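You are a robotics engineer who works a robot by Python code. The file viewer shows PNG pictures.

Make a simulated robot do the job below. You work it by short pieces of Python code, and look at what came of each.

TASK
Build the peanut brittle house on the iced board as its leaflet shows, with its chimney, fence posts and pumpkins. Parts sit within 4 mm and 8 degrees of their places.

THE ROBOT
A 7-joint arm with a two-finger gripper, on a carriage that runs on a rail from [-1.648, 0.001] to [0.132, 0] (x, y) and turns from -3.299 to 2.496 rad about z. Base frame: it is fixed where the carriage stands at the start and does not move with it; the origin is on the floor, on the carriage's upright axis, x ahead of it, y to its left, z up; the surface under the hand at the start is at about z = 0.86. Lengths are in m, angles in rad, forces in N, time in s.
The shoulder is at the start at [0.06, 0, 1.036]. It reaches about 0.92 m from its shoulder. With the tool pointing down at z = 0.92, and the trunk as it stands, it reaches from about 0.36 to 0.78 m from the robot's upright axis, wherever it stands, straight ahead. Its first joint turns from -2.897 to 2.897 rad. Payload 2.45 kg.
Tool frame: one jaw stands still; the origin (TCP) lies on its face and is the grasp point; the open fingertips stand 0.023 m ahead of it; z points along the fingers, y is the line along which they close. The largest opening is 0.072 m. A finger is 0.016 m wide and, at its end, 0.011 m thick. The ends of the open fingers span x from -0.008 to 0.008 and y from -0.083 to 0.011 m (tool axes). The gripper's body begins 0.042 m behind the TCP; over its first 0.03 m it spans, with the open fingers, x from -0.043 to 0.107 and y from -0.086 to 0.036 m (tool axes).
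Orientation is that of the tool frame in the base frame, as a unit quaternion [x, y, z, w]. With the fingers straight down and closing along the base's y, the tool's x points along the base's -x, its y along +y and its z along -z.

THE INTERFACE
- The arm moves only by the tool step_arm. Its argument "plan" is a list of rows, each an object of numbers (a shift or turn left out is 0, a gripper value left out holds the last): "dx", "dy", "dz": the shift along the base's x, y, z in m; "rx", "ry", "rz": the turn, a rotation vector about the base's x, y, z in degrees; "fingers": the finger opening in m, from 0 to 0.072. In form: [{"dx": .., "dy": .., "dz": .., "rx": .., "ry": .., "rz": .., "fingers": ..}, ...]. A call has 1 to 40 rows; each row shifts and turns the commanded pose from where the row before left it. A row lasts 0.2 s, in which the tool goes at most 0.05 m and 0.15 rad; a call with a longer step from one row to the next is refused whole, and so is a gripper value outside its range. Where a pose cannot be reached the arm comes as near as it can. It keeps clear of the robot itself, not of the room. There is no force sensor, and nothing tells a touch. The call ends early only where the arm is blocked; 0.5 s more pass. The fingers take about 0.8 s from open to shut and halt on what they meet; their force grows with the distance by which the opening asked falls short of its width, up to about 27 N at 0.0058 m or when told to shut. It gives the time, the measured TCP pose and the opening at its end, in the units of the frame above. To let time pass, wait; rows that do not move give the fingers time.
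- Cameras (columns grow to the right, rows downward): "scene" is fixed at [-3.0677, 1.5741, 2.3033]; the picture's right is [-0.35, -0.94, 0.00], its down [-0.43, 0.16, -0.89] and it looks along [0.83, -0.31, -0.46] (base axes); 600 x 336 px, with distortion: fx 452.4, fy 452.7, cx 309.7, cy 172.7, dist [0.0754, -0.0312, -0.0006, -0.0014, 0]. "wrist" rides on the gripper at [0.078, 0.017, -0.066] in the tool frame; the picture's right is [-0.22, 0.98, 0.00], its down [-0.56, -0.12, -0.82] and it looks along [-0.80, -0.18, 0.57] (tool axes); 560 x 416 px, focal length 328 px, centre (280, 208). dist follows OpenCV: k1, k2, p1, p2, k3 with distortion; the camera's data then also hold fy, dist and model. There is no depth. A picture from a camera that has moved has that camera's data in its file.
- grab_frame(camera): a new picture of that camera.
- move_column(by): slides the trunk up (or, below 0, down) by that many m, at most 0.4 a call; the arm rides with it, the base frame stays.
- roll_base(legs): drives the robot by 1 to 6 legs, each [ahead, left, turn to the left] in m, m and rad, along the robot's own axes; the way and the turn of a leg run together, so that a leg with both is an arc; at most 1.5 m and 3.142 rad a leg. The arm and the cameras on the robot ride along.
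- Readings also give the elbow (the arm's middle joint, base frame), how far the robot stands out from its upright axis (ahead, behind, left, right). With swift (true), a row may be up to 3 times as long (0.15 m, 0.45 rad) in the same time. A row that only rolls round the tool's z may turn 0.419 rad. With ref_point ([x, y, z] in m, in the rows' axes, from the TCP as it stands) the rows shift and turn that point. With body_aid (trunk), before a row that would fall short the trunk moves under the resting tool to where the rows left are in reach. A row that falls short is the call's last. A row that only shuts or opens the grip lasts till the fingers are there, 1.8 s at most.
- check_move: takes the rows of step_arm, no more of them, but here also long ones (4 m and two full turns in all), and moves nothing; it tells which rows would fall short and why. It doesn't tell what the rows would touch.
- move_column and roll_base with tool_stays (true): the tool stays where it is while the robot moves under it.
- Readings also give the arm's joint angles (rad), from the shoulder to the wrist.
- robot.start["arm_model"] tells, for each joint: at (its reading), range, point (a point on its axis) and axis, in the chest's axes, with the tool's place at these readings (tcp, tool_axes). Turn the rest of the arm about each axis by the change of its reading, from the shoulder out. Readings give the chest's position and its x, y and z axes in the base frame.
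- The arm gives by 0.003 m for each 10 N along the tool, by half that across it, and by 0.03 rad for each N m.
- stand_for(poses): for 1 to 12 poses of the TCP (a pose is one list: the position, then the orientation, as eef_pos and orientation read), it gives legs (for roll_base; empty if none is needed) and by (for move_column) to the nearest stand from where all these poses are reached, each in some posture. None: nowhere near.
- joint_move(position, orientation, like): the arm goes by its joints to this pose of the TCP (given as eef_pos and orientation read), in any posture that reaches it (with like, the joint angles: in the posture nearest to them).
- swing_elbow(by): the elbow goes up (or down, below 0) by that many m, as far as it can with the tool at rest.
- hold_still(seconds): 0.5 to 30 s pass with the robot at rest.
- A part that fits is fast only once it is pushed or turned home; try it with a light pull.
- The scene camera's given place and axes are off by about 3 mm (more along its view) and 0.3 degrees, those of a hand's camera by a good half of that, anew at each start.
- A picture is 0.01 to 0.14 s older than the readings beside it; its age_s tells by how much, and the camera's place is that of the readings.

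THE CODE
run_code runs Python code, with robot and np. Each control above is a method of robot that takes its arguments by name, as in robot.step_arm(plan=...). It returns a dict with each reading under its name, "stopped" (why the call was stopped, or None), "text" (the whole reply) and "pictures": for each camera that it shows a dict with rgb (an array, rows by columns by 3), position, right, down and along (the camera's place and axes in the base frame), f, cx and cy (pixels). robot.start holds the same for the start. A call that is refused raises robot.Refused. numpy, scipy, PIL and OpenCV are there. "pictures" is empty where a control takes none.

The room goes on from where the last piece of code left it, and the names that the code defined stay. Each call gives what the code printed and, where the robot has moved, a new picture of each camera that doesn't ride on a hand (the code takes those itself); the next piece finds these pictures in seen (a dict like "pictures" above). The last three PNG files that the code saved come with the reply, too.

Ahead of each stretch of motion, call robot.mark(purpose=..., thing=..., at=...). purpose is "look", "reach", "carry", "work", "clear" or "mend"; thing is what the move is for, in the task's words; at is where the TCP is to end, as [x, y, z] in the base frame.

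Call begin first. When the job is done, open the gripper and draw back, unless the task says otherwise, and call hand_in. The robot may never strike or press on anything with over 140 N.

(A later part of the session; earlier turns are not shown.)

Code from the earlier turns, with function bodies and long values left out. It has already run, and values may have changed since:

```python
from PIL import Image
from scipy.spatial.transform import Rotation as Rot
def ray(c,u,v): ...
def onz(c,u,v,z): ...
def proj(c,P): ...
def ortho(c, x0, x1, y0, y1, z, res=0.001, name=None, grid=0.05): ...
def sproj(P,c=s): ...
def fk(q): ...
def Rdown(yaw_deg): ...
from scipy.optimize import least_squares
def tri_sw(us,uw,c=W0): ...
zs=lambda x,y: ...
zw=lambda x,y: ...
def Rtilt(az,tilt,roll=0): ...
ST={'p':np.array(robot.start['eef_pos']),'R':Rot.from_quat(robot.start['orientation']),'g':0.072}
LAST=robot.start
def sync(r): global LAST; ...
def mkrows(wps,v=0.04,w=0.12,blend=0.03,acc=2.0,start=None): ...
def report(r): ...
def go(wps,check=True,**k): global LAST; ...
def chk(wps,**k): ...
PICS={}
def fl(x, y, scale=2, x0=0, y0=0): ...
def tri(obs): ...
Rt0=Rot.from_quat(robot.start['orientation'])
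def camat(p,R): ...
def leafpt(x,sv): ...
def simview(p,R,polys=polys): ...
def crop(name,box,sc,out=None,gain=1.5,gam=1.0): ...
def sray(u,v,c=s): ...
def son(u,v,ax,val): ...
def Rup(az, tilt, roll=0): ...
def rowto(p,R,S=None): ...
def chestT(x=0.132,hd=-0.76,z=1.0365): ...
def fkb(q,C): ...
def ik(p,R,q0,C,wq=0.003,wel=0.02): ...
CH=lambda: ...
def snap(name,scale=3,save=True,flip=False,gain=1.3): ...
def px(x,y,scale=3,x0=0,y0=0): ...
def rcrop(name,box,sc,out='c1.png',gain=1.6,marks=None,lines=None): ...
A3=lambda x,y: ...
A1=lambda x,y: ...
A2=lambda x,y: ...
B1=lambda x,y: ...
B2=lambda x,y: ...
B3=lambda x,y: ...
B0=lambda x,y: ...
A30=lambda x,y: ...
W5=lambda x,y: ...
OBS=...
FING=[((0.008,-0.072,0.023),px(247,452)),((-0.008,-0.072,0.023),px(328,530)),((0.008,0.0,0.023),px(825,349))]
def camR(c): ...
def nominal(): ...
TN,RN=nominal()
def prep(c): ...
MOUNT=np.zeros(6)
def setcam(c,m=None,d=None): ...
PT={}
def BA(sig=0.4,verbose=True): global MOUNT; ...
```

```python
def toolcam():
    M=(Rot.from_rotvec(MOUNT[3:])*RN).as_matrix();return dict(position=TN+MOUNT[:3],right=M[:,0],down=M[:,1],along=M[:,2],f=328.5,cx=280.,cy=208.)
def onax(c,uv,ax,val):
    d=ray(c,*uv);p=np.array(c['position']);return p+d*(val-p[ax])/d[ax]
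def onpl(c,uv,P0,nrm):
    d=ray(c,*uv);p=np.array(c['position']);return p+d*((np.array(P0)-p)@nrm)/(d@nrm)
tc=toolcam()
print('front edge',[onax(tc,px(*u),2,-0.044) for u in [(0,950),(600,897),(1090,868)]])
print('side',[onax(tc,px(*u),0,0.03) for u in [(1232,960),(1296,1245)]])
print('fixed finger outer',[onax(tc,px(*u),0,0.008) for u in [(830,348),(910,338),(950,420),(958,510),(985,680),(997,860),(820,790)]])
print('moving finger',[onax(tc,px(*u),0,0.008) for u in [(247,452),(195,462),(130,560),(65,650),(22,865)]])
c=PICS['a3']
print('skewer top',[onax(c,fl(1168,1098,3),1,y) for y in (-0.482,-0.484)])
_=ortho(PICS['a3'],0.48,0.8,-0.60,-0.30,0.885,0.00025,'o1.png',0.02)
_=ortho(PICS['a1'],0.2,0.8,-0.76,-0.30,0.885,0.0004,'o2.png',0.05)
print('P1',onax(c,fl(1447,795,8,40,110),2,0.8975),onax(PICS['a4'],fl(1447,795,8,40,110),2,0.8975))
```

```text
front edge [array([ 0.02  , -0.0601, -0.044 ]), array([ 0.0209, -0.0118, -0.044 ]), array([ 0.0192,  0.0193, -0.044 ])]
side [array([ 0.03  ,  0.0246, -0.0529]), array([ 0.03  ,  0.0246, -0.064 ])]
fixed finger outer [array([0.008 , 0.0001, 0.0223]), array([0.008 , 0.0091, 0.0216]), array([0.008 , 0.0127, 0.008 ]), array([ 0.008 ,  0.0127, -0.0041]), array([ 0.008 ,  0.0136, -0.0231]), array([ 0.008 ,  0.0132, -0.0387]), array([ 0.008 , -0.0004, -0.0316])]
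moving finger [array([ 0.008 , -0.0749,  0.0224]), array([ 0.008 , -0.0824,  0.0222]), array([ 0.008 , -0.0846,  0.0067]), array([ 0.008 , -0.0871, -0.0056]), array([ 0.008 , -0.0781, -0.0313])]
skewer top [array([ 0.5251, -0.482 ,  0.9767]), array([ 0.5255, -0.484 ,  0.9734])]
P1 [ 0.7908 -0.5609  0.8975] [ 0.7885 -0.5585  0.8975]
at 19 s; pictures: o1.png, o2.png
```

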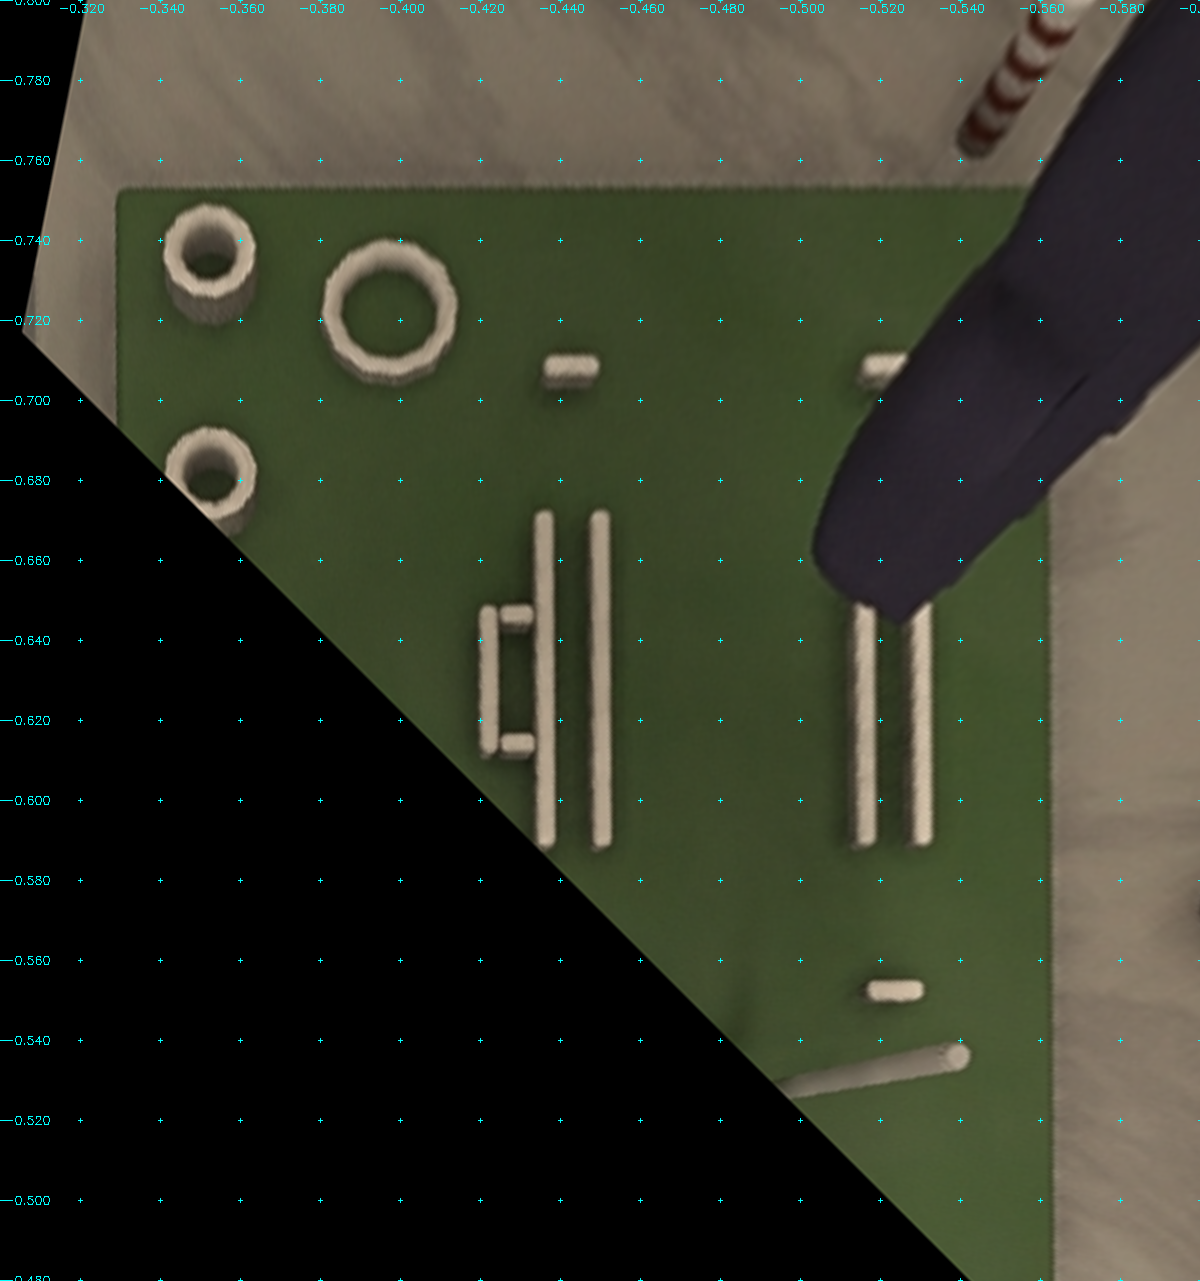

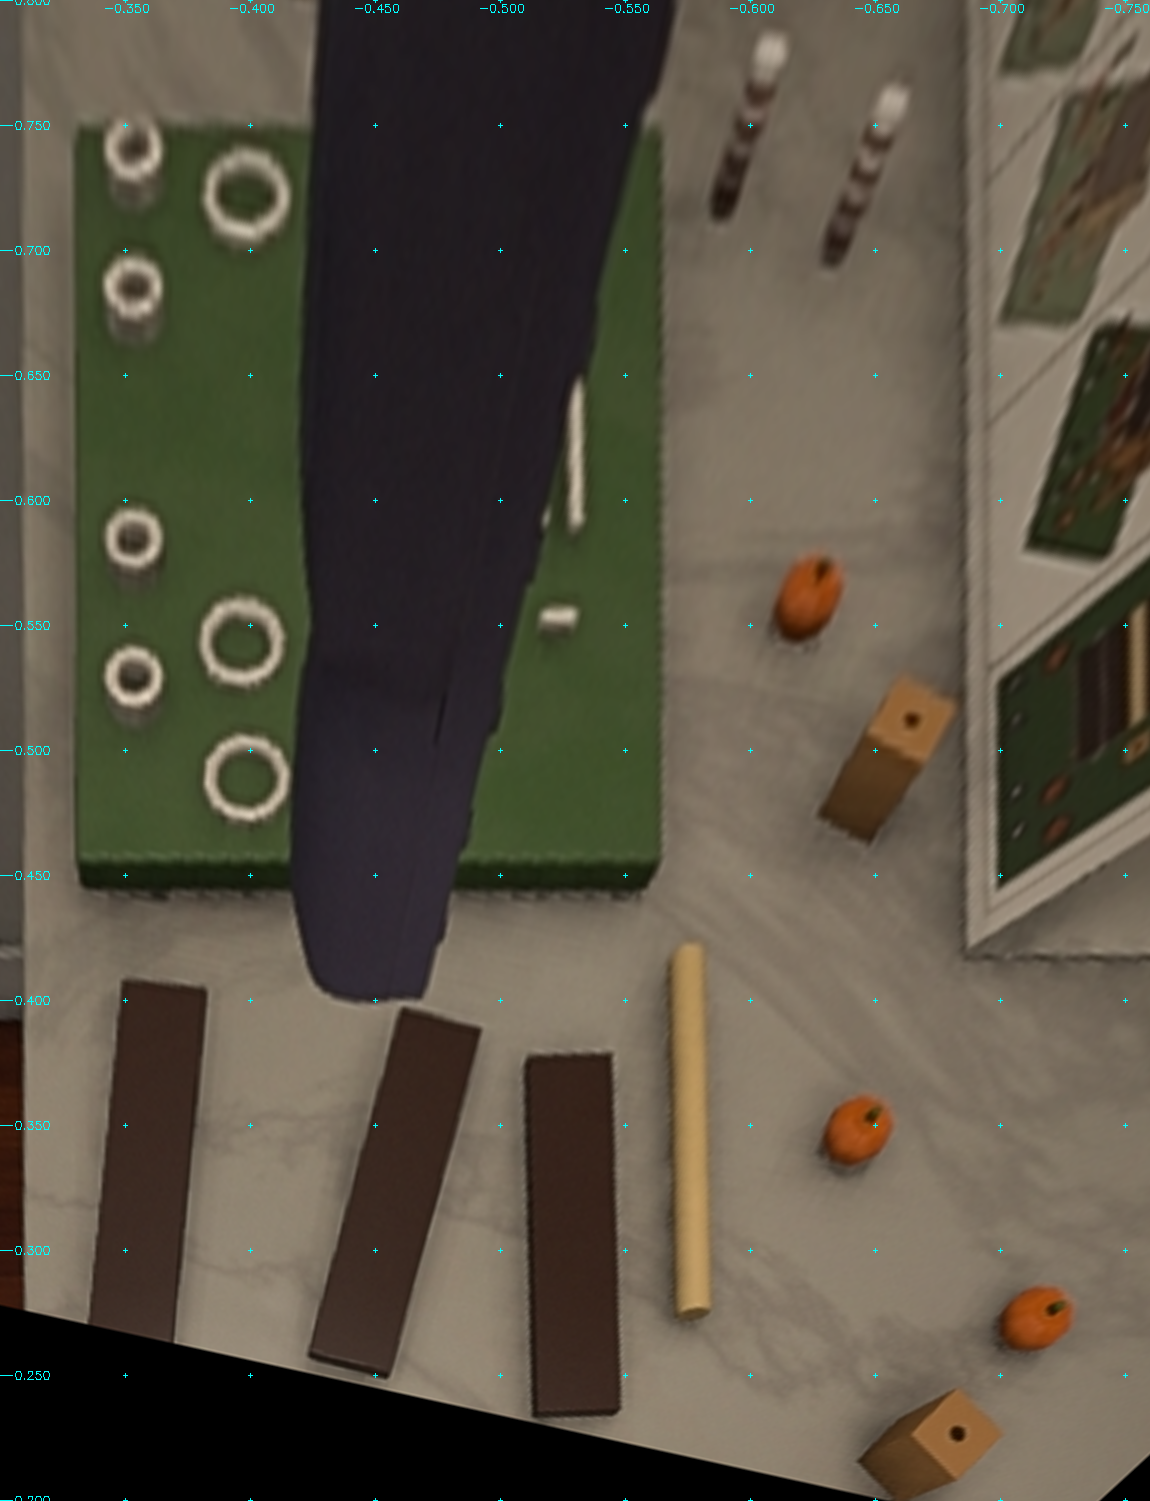

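```python
ZT=0.861
def pose(G,R,gt): return np.array(G,float)-R.apply(np.array(gt,float))
def wr_info(p,R):
    w_=np.array(p)-0.1816*R.apply([0,0,1]);cp,cR=CH();sh=cp+cR@np.array([0.06,0,0])
    return 'wrist %s dist %.4f'%(w_.round(3),np.linalg.norm(w_-sh))
GP=(0,-0.007,0.015)
R1=Rup(-20,33);G1=np.array([0.790,-0.560,0.887])
p=pose(G1+[0,0,0.04],R1,GP);print(wr_info(p,R1))
wp=[dict(p=p,R=R1,g=0.028)]
r=chk(wp)
robot.mark(purpose='reach',thing='fence post',at=pose(G1,R1,GP).tolist())
go(wp)
def snap(name,scale=3,save=True,flip=False,gain=1.3,marks=None,lines=None):
    r=robot.grab_frame(camera='wrist');c=r['pictures']['wrist'];c['tcp']=np.array(LAST['eef_pos']);c['Rt']=Rot.from_quat(LAST['orientation']);c['cmd']=dict(ST);c['q']=LAST['joint angles'];c['gap']=LAST['finger_gap'];PICS[name]=c
    prep(c);setcam(c)
    if save:
        I=rcrop(name,(0,0,560,310),scale,None,gain,marks,lines)
        Image.fromarray(I[::-1,::-1] if flip else I).save(name+'.png')
    return c
c=snap('p1a',marks=[[0.790,-0.560,0.8975],PT['P2'],PT['P3'],PT['P4'],PT['w1nn'],PT['w2nn'],PT['g1bn'],PT['boardFR']])
```

```text
wrist [ 0.687 -0.53   1.092] dist 0.7118
6 rows
every row is in reach
t 20.5 pos [0.7768, -0.563, 0.9389] err mm [-3.1  0.8 -0.7] deg [-0.08 -0.14 -0.07] gap 0.0278 q [-0.098, 1.183, -0.34, 0.74, 0.494, 0.92, 2.138] chest z 1.0356 stopped None
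at 21 s; pictures: scene, p1a.png
```

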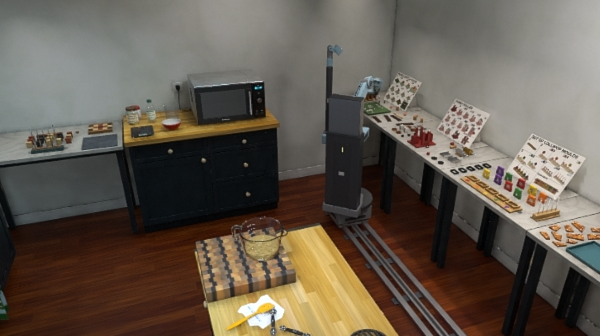

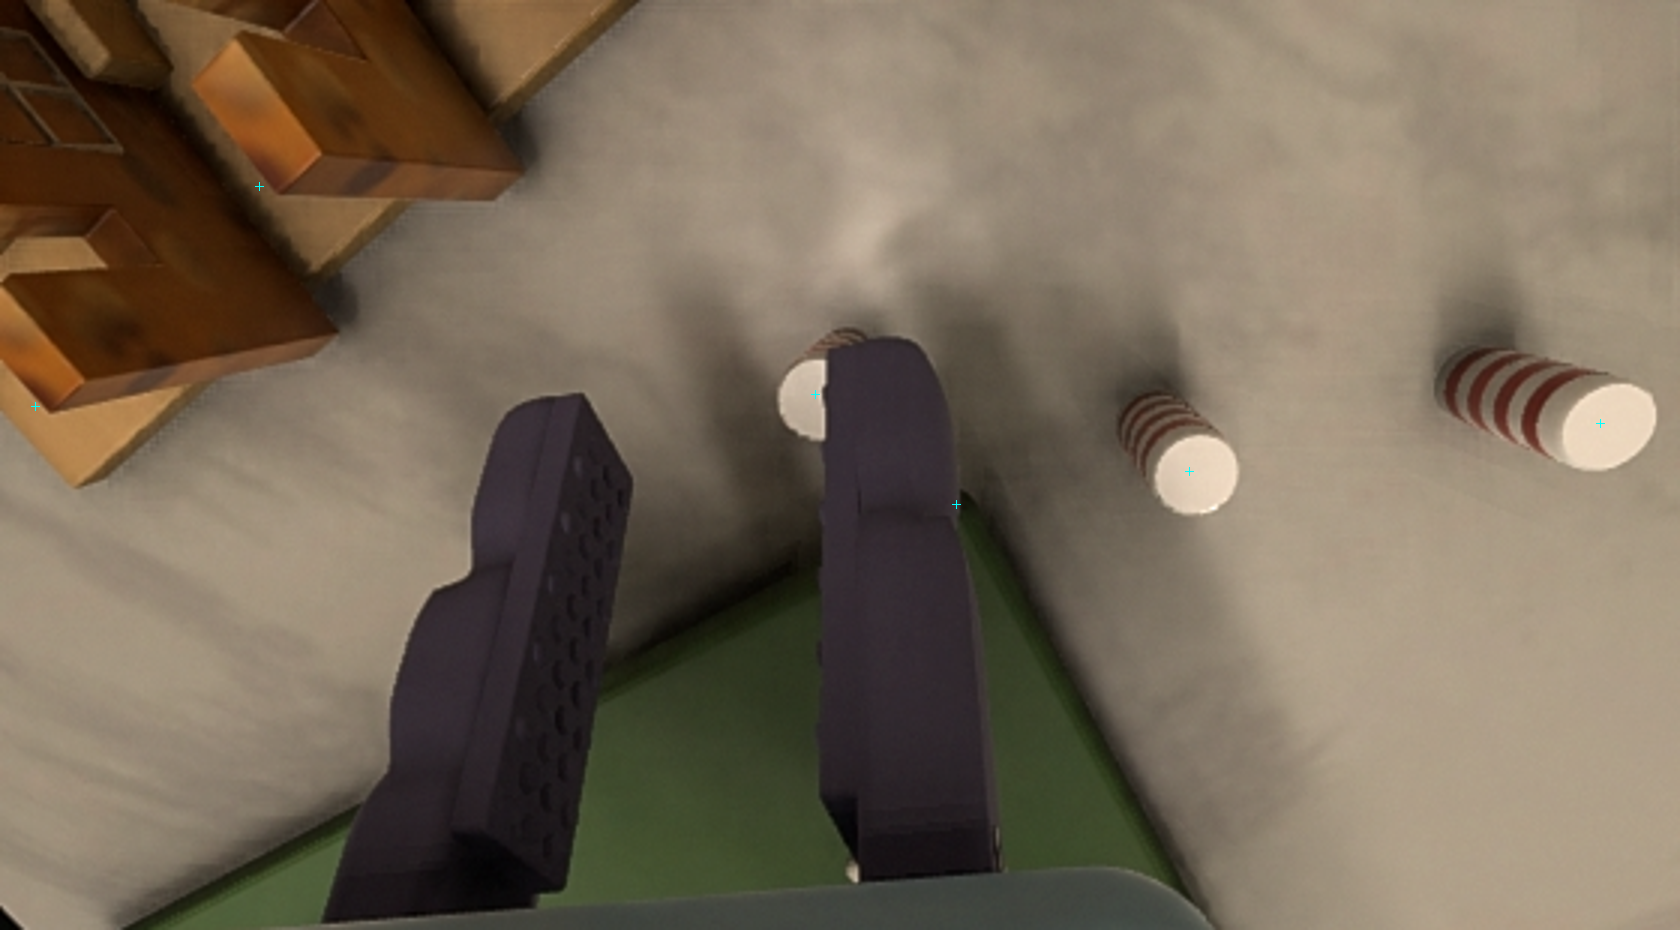

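```python
def add(name,d,scale=3,x0=0,y0=0):
    for k,(x,y) in d.items():
        OBS.setdefault(k,[]);OBS[k]=[o for o in OBS[k] if o[0]!=name]+[(name,px(x,y,scale,x0,y0))]
add('p1a',{'P2':(1196,473),'P3':(1609,426),'w1nn':(48,412),'w1nf':(81,378),'w1bn':(315,355),'w1bf':(341,331),'w2nn':(281,194),'w2nf':(320,155),'w2bn':(497,201),'w2bf':(527,172),'rackNL':(76,487),'P1':(820,399)})
OBS['P1'].append(A3(1447,795))
OBS.pop('boardFR');
BA()
print(PICS['p1a']['ptrue']-ST['p'],PICS['p1a']['pm']-ST['p'])
```

```text
mount mm [ 1.07 -0.65 -0.57] deg [-0.02 -0.08 -0.12] sd [0.56 0.46 0.84] [0.07 0.06 0.07] cost 49.3 n 89
a1 [-0.   0.3  0.2] [ 0.02 -0.01  0.04]
a2 [-0.1  0.3 -0.4] [ 0.02  0.01 -0.01]
a3 [ 0.  -1.6  0.4] [-0.02 -0.04 -0.08]
b1 [-0.5 -0.2 -0.4] [-0.01  0.04  0.05]
p1a [0.7 0.5 0.3] [-0.01 -0.02 -0.01]
w0 [-0.1  0.  -0.1] [-0.    0.02  0.01]
rackNL [ 0.8453 -0.4165  0.8672] [1.2 0.3 0.5 0.4]
rackNR [ 0.859  -0.6355  0.8671] [0.  0.2]
w1fn [ 0.9903 -0.4679  0.9216] [0.1 0.1]
w1ff [ 0.9899 -0.4755  0.9218] [0.1 0. ]
w1nn [ 0.8392 -0.4781  0.9239] [0.6 0.6 0.1]
w1nf [ 0.8397 -0.4854  0.9238] [0.8 0.6 0.4]
w1bn [ 0.8393 -0.4776  0.8681] [0.3 1.1 0.6]
w1bf [ 0.8398 -0.4853  0.8685] [0.1 0.3 0.2]
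w2fn [ 0.9932 -0.5132  0.9217] [0.1 0.1]
w2ff [ 0.9929 -0.5209  0.9221] [0.2 0.1]
w2nn [ 0.8418 -0.5232  0.9239] [1.2 0.3 0.3]
w2nf [ 0.8423 -0.5302  0.9241] [0.2 0.3 0.1]
w2bn [ 0.8418 -0.5234  0.8687] [0.3 0.5 0.3]
w2bf [ 0.8425 -0.5307  0.8687] [0.3 0.6 0.3]
w2nut [ 0.911  -0.5213  0.9226] [0.2 0.1]
g1an [ 0.9203 -0.5631  0.9552] [0.2 0.1]
g1af [ 0.9202 -0.5704  0.9556] [0.1 0.1]
g1bn [ 0.8603 -0.5669  0.8684] [0.1 0.1]
g1bf [ 0.8606 -0.5743  0.8685] [0. 0.]
g2bn [ 0.8629 -0.6124  0.8685] [0. 0.]
g2bf [ 0.8632 -0.6195  0.8692] [0.3 0.1]
g2hookTn [ 0.8599 -0.6133  0.9172] [0.2 0.1]
g2hookTf [ 0.8598 -0.6199  0.9182] [0.4 0.3]
g2hookOf [ 0.8538 -0.6204  0.9132] [0.2 0.1]
g2hookOn [ 0.8535 -0.6137  0.9126] [0.6 0.4]
P4 [ 0.8623 -0.6601  0.8969] [0.  0.1 0.1 0.1]
P2 [ 0.7552 -0.6003  0.8976] [0.3 0.2 0.2 0.2]
P3 [ 0.7358 -0.6482  0.8975] [0.5 0.2 0.8 0.8 0.1 0.2]
leafL [ 0.8564 -0.7012  0.8656] [0.3 0.4 0.3 0.1]
ringF [ 0.7216 -0.397   0.8849] [0.6 0.3 0.5]
sock1 [ 0.7304 -0.3532  0.8909] [0.4 0.1 0.1]
sock2 [ 0.6798 -0.3536  0.8885] [0.1 0.  0.2]
stopBN [ 0.5522 -0.5236  0.8861] [0.2 0.1]
stemA [ 0.5768 -0.6314  0.8822] [0.1 0.1 0.1]
hole1 [ 0.5012 -0.658   0.8957] [0.2 0.2 0.1]
boardFL [ 0.752  -0.3292  0.8828] [0.1 0. ]
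P1 [ 0.79   -0.5597  0.8983] [0.2 0.7]
[-0.0016  0.0013 -0.0011] [-0.0023  0.0008 -0.0014]
at 21 s; pictures: none, as the robot has not moved
```

```python
ST['p']=ST['p']+np.array([-0.001,0.0013,-0.0005])
def grip(g,n=1):
    global LAST
    r=robot.step_arm(plan=[dict(fingers=float(g))]+[dict(dx=0.0)]*(n-1));LAST=r;ST['g']=g;report(r);return r
G1=np.array([0.790,-0.5597,0.887])
go([dict(p=pose(G1,R1,GP),v=0.015)])
grip(0.004)
c=snap('p1b',scale=2)
```

```text
t 21.7 pos [0.779, -0.5636, 0.8994] err mm [-0.9 -0.1 -0.2] deg [-0.21 -0.23 -0.1 ] gap 0.0278 q [-0.091, 1.236, -0.318, 0.744, 0.529, 0.853, 2.126] chest z 1.0356 stopped None
t 22.5 pos [0.779, -0.5637, 0.8992] err mm [-0.9 -0.2 -0.4] deg [-0.21 -0.23 -0.1 ] gap 0.0106 q [-0.089, 1.236, -0.318, 0.742, 0.529, 0.853, 2.126] chest z 1.0356 stopped None
at 23 s; pictures: scene, p1b.png
```

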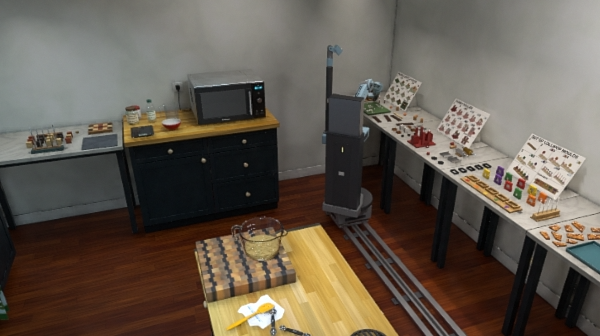

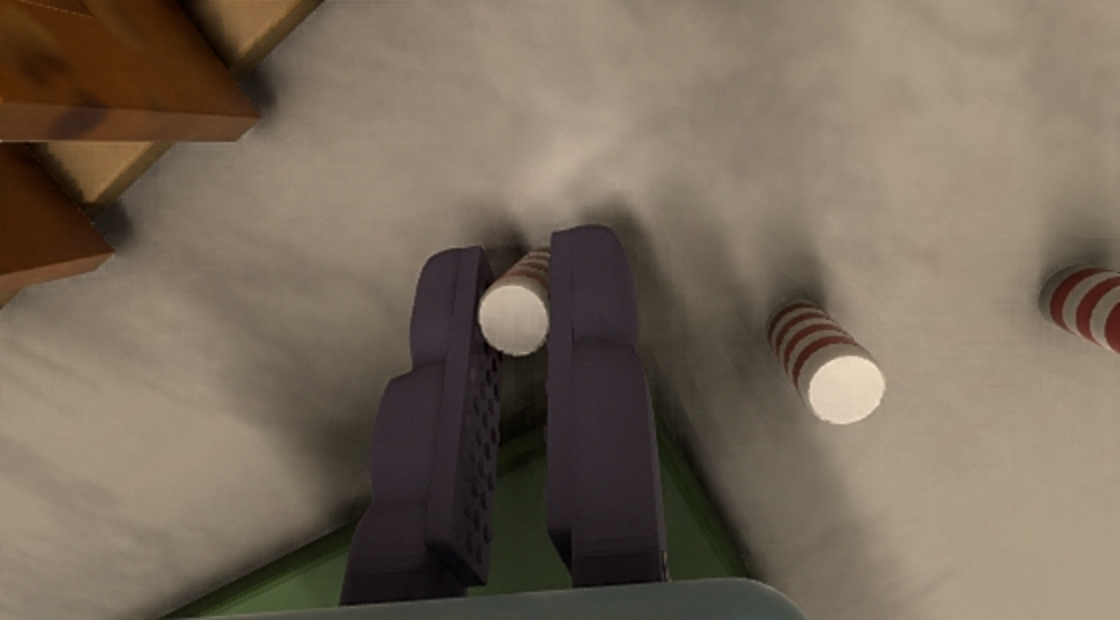

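```python
K1=np.array([0.438,-0.553,0.887])
up=lambda G,h:np.array(G)+[0,0,h]
wp=[dict(p=pose(G1+[-0.01,0.005,0.07],R1,GP),b=0.04),dict(p=pose([0.62,-0.555,1.0],R1,GP),b=0.08),dict(p=pose(up(K1,0.11),R1,GP),b=0.05),dict(p=pose(up(K1,0.035),R1,GP),v=0.03)]
r=chk(wp)
if 'every row' in r['text']:
    robot.mark(purpose='carry',thing='fence post, to within reach',at=pose(K1,R1,GP).tolist())
    go(wp);c=snap('p1c',marks=[[0.438,y,ZT] for y in (-0.553,-0.513,-0.473,-0.433)]+[PT['stopBN'],PT['hole1']])
```

```text
15 rows
every row is in reach
t 26.0 pos [0.4269, -0.5582, 0.9337] err mm [-1.  -1.4 -0.9] deg [-0.31 -0.13 -0.16] gap 0.0106 q [0.545, 0.689, 0.065, 1.824, 0.911, 0.541, 1.182] chest z 1.0355 stopped None
at 26 s; pictures: scene, p1c.png
```

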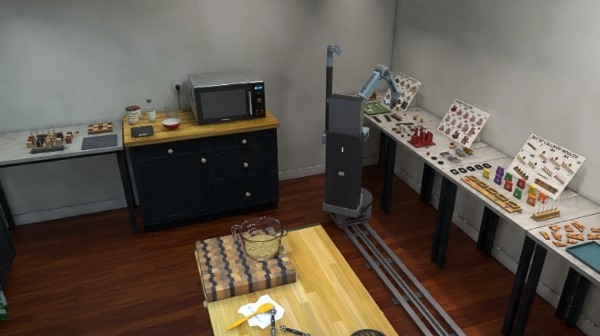

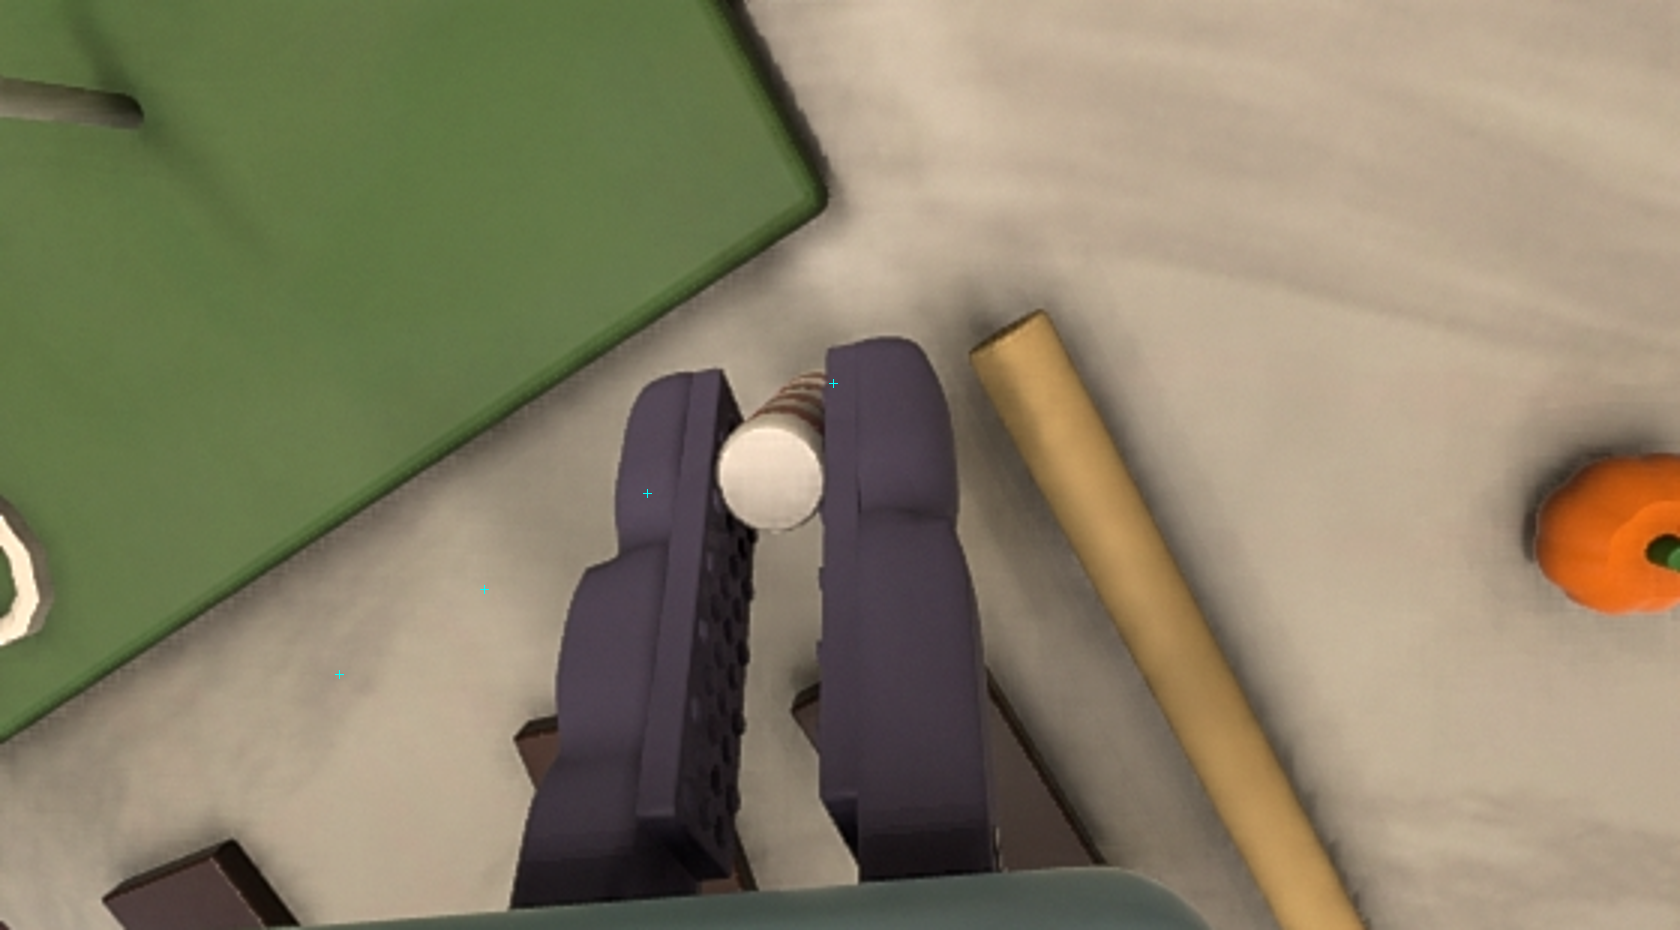

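```python
K1=np.array([0.438,-0.549,0.887])
go([dict(p=pose(K1,R1,GP),v=0.015)])
robot.mark(purpose='clear',thing='fence post',at=pose(up(K1,0.04),R1,GP).tolist())
grip(0.026)
side=R1.apply([0,0.002,0])
go([dict(p=pose(K1,R1,GP)+side+[0,0,0.001],v=0.01,b=0.001),dict(p=pose(up(K1,0.04),R1,GP)+side,v=0.03)])
c=snap('p1d',scale=2)
```

```text
t 27.3 pos [0.4271, -0.5525, 0.9008] err mm [-0.8  0.3  1.2] deg [-0.31 -0.13 -0.16] gap 0.0106 q [0.607, 0.75, 0.157, 1.852, 1.012, 0.438, 1.089] chest z 1.0354 stopped None
t 27.8 pos [0.4271, -0.5526, 0.9007] err mm [-0.8  0.2  1.1] deg [-0.31 -0.13 -0.16] gap 0.0255 q [0.607, 0.75, 0.157, 1.852, 1.012, 0.438, 1.089] chest z 1.0354 stopped None
t 28.8 pos [0.4269, -0.5563, 0.9398] err mm [-0.3 -1.6  0.2] deg [-0.18 -0.27 -0.23] gap 0.0255 q [0.548, 0.675, 0.07, 1.829, 0.894, 0.543, 1.199] chest z 1.0354 stopped None
at 29 s; pictures: scene, p1d.png
```

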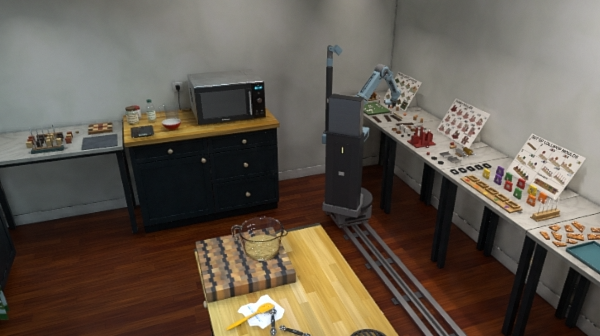

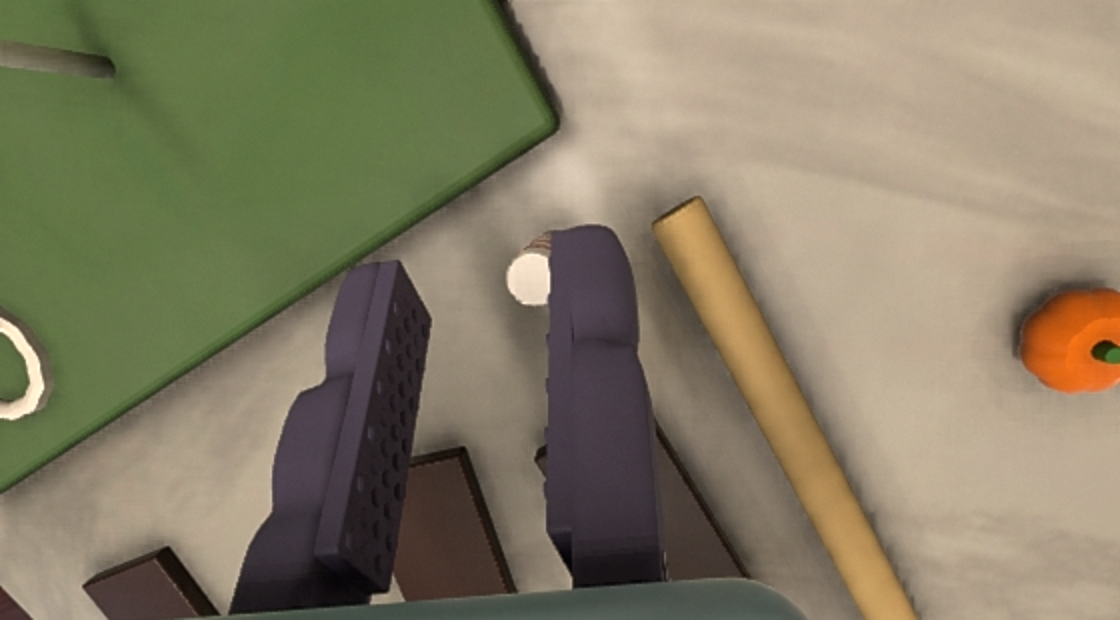

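```python
GP=(0,-0.008,0.015)
R2=Rup(-22,34);G2=np.array([PT['P2'][0],PT['P2'][1],0.887])
print(wr_info(pose(G2,R2,GP),R2))
wp=[dict(p=pose(up(K1,0.11),R1,GP),b=0.05,g=0.028),dict(p=pose([0.62,-0.585,1.0],R2,GP),R=R2,b=0.08),dict(p=pose(up(G2,0.075),R2,GP),b=0.03),dict(p=pose(up(G2,0.03),R2,GP),v=0.03,b=0.0),dict(p=pose(G2,R2,GP),v=0.012)]
r=chk(wp)
if 'every row' in r['text']:
    robot.mark(purpose='reach',thing='fence post',at=pose(G2,R2,GP).tolist())
    go(wp);c=snap('p2a',scale=2,marks=[PT['P2'],PT['P3']])
```

```text
wrist [ 0.65  -0.566  1.05 ] dist 0.7103
16 rows
every row is in reach
t 32.3 pos [0.7444, -0.6056, 0.8987] err mm [-0.1 -1.1 -0.7] deg [ 0.2  -0.29 -0.11] gap 0.0274 q [-0.005, 1.243, -0.29, 0.728, 0.539, 0.855, 2.079] chest z 1.0354 stopped None
at 32 s; pictures: scene, p2a.png
```

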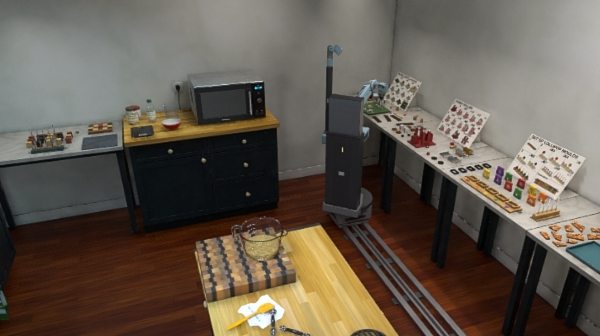

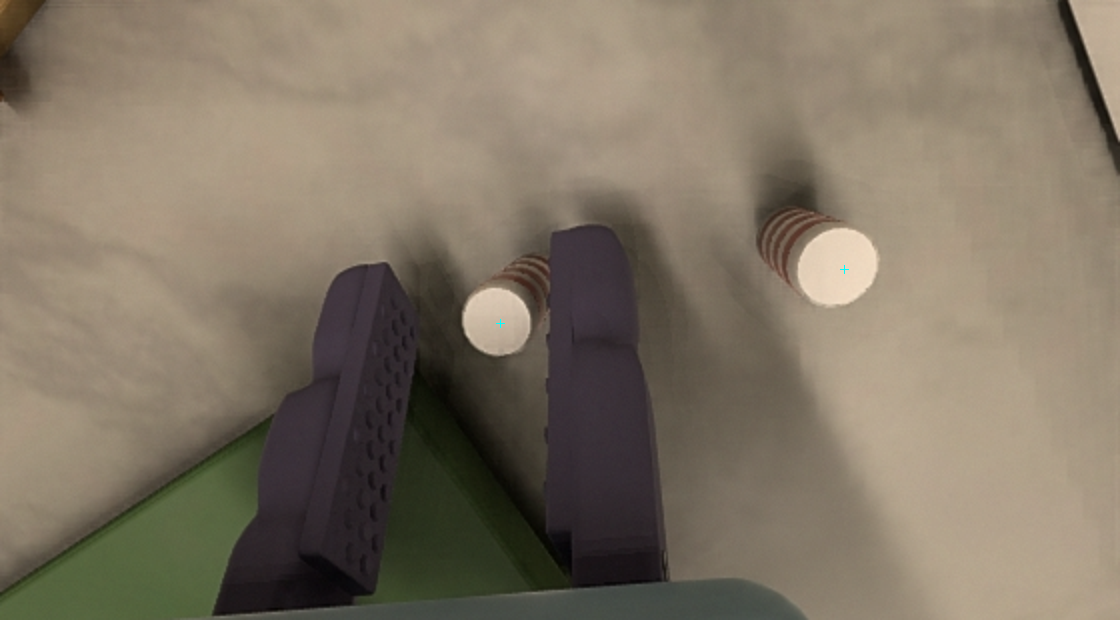

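```python
def grasp(g,shift=0.0):
    global LAST
    rows=[]
    if shift:
        d=ST['R'].apply([0,-shift,0]);rows.append(dict(dx=float(d[0]),dy=float(d[1]),dz=float(d[2])));ST['p']=ST['p']+d
    rows.append(dict(fingers=float(g)))
    r=robot.step_arm(plan=rows);LAST=r;ST['g']=g;report(r);return r
add('p2a',{'P2':(496,321),'P3':(837,266)},2)
r=grasp(0.004,0.002)
GH=(0,-0.006,0.015)
K2=np.array([0.438,-0.509,0.8872])
if 0.009<r['finger_gap']<0.012:
    wp=[dict(p=pose(G2+[-0.01,0.005,0.07],R2,GH),b=0.04),dict(p=pose([0.60,-0.575,1.0],R2,GH),b=0.08),dict(p=pose([0.445,-0.525,1.0],R2,GH),b=0.05),dict(p=pose(up(K2,0.03),R2,GH),v=0.03,b=0.01),dict(p=pose(K2,R2,GH),v=0.012)]
    r=chk(wp)
    if 'every row' in r['text']:
        robot.mark(purpose='carry',thing='fence post, to within reach',at=pose(K2,R2,GH).tolist())
        go(wp);c=snap('p2b',scale=2)
```

```text
t 33.2 pos [0.7437, -0.6027, 0.8981] err mm [-1.5 -0.  -1.3] deg [ 0.2  -0.29 -0.11] gap 0.0107 q [-0.009, 1.234, -0.284, 0.747, 0.546, 0.843, 2.075] chest z 1.0354 stopped None
17 rows
every row is in reach
t 36.9 pos [0.4279, -0.5132, 0.9001] err mm [-0.1 -1.8  0.5] deg [ 0.06 -0.04 -0.29] gap 0.0107 q [0.703, 0.712, 0.318, 2.005, 1.309, 0.278, 0.883] chest z 1.0351 stopped None
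at 37 s; pictures: scene, p2b.png
```

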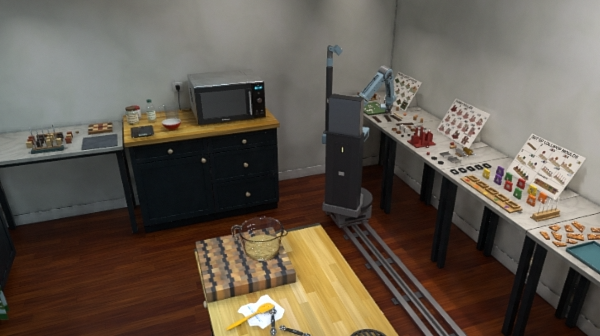

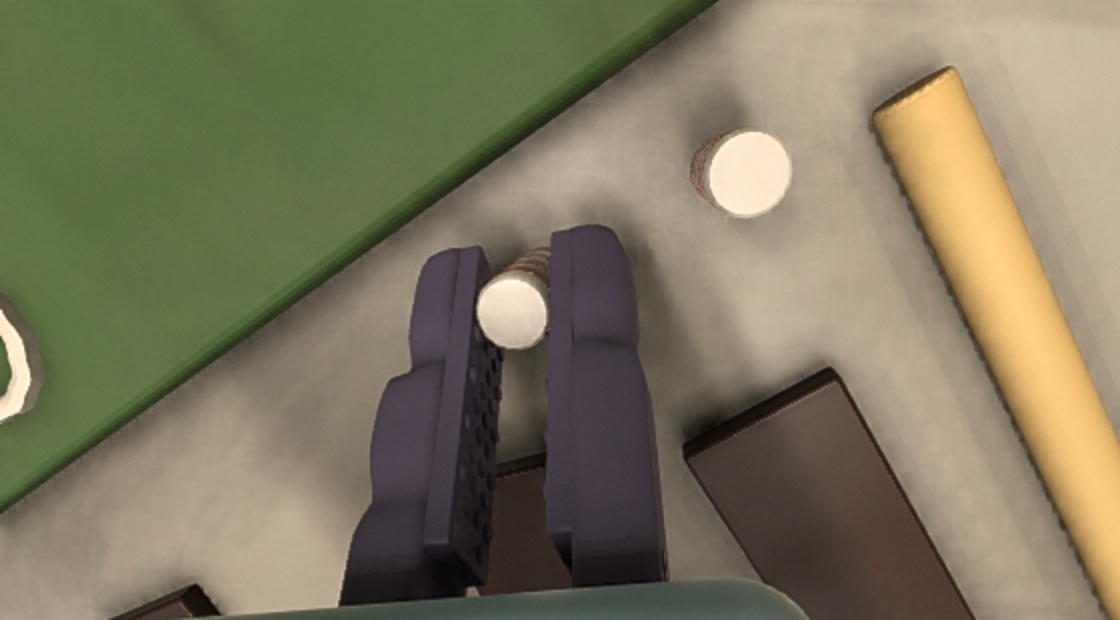

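```python
def release(g,dz=0.0):
    global LAST
    rows=[]
    if dz: rows+=[dict(dz=float(dz)),dict(dz=0.0)];ST['p']=ST['p']+[0,0,dz]
    rows.append(dict(fingers=float(g)))
    r=robot.step_arm(plan=rows);LAST=r;ST['g']=g;report(r);return r
robot.mark(purpose='clear',thing='fence post',at=pose(up(K2,0.04),R2,GH).tolist())
release(0.019,-0.001)
R3=Rup(-24,40);G3=np.array([PT['P3'][0]+0.0005,PT['P3'][1]+0.0005,0.8878])
print(wr_info(pose(G3,R3,GP),R3))
side=R2.apply([0,0.002,0]);p0=ST['p'].copy()
wp=[dict(p=p0+side+[0,0,0.001],v=0.01,b=0.001),dict(p=p0+side+[0,0,0.035],v=0.03,b=0.01),dict(p=pose([0.445,-0.53,1.0],R2,GP),b=0.05,g=0.028),dict(p=pose([0.62,-0.61,1.0],R3,GP),R=R3,b=0.08),dict(p=pose(up(G3,0.075),R3,GP),b=0.03),dict(p=pose(up(G3,0.03),R3,GP),v=0.03,b=0.0),dict(p=pose(G3,R3,GP),v=0.012)]
r=chk(wp)
if 'every row' in r['text']:
    robot.mark(purpose='reach',thing='fence post',at=pose(G3,R3,GP).tolist())
    go(wp);c=snap('p3a',scale=2,marks=[PT['P3'],PT['P4'],PT['rackNR']])
```

```text
t 37.9 pos [0.4276, -0.5114, 0.8973] err mm [-0.4  0.  -1.3] deg [-0.11 -0.12 -0.21] gap 0.0188 q [0.71, 0.717, 0.326, 2.007, 1.323, 0.272, 0.866] chest z 1.0356 stopped None
wrist [ 0.618 -0.604  1.038] dist 0.7178
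17 rows
every row is in reach
t 41.8 pos [0.7242, -0.6521, 0.8981] err mm [-0.1 -1.  -1.2] deg [ 0.05 -0.11 -0.19] gap 0.0276 q [0.084, 1.297, -0.251, 0.634, 0.62, 0.812, 2.016] chest z 1.0356 stopped None
at 42 s; pictures: scene, p3a.png
```

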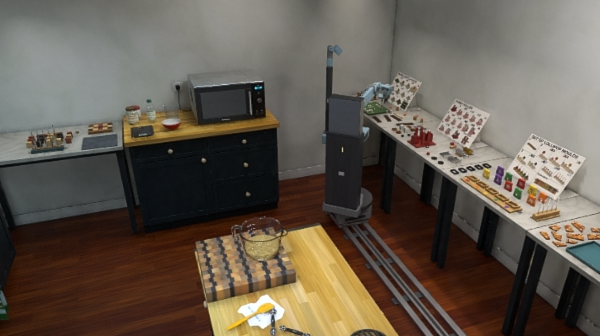

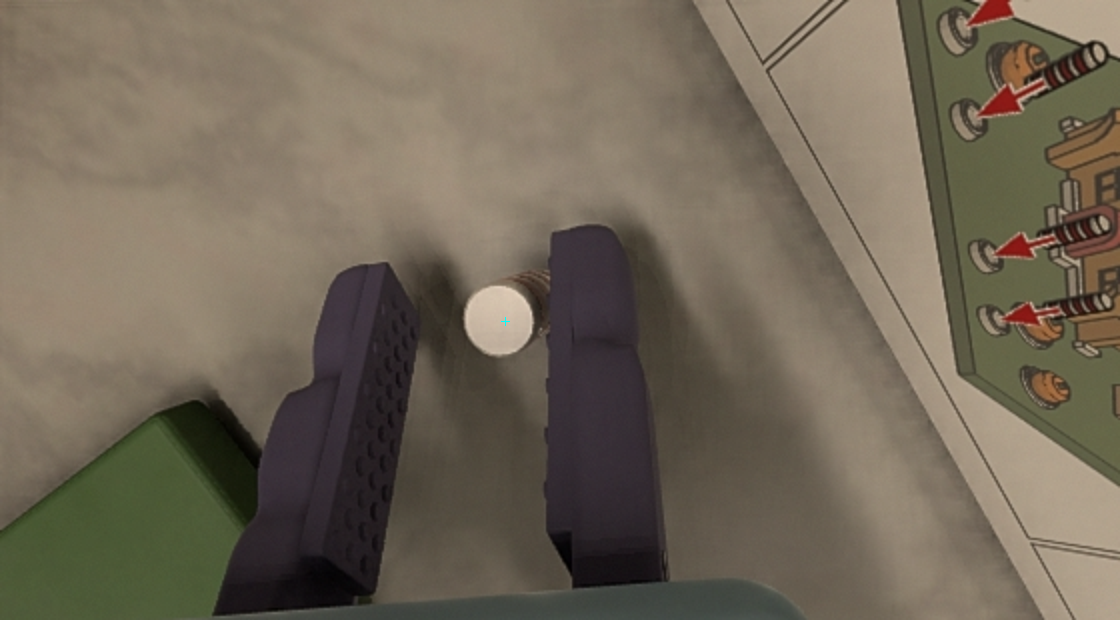

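```python
add('p3a',{'P3':(499,320)},2)
r=grasp(0.004,0.002)
K3=np.array([0.438,-0.469,0.8872]);R3b=Rup(-8,40)
if 0.009<r['finger_gap']<0.012:
    wp=[dict(p=pose(G3+[-0.012,0.012,0.07],R3,GH),b=0.04),dict(p=pose([0.58,-0.59,1.0],R3,GH),b=0.08),dict(p=pose([0.445,-0.50,1.0],R3b,GH),R=R3b,b=0.04),dict(p=pose(up(K3,0.04),R3b,GH),v=0.03,b=0.01),dict(p=pose(K3,R3b,GH),v=0.012)]
    r=chk(wp)
    if 'every row' in r['text']:
        robot.mark(purpose='carry',thing='fence post, to within reach',at=pose(K3,R3b,GH).tolist())
        go(wp);c=snap('p3b',scale=2)
```

```text
t 42.6 pos [0.7249, -0.6503, 0.8988] err mm [-0.2 -1.  -0.5] deg [ 0.05 -0.11 -0.19] gap 0.0109 q [0.08, 1.288, -0.248, 0.651, 0.623, 0.803, 2.012] chest z 1.0356 stopped None
17 rows
every row is in reach
t 46.5 pos [0.4276, -0.4752, 0.8978] err mm [-0.  -1.6 -0.9] deg [-0.15 -0.2  -0.34] gap 0.0109 q [0.834, 0.737, 0.44, 2.087, 1.319, 0.398, 0.536] chest z 1.0353 stopped None
at 46 s; pictures: scene, p3b.png
```

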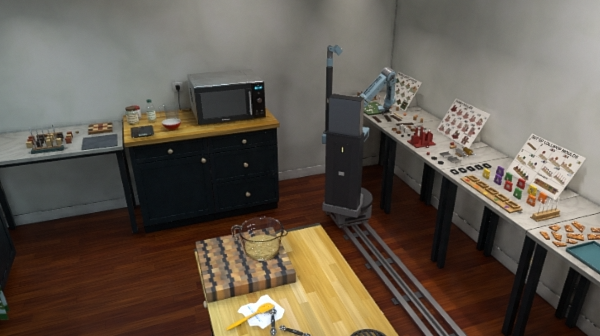

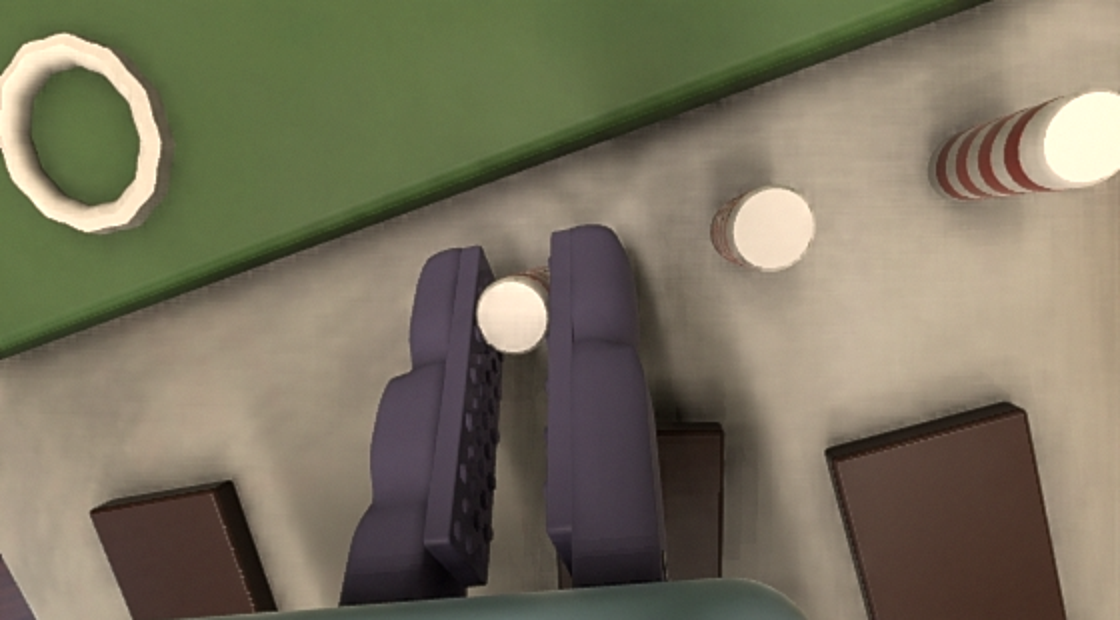

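```python
robot.mark(purpose='clear',thing='fence post',at=pose(up(K3,0.04),R3b,GH).tolist())
release(0.019)
side=R3b.apply([0,0.002,0]);p0=ST['p'].copy()
wp=[dict(p=p0+side+[0,0,0.001],v=0.01,b=0.001),dict(p=p0+side+[0,0,0.035],v=0.03,b=0.01),dict(p=[0.44,-0.465,1.04],b=0.04,g=0.024),dict(p=[0.615,-0.47,1.045],R=Rup(0,47))]
r=chk(wp)
if 'every row' in r['text']:
    robot.mark(purpose='reach',thing='wall in the rack',at=[0.615,-0.47,1.045])
    go(wp);c=snap('bd1',marks=[PT['stopBN'],PT['ringF'],PT['sock1'],PT['sock2']])
```

```text
t 47.4 pos [0.4278, -0.4752, 0.8977] err mm [ 0.2 -1.6 -1. ] deg [-0.15 -0.2  -0.34] gap 0.0188 q [0.834, 0.737, 0.44, 2.087, 1.319, 0.398, 0.534] chest z 1.0353 stopped None
10 rows
every row is in reach
t 49.9 pos [0.6157, -0.4702, 1.043] err mm [ 0.7 -0.2 -2. ] deg [ 0.11 -0.18  0.05] gap 0.0235 q [0.415, 0.616, 0.318, 1.688, 0.82, 0.651, 1.243] chest z 1.0359 stopped None
at 50 s; pictures: scene, bd1.png
```

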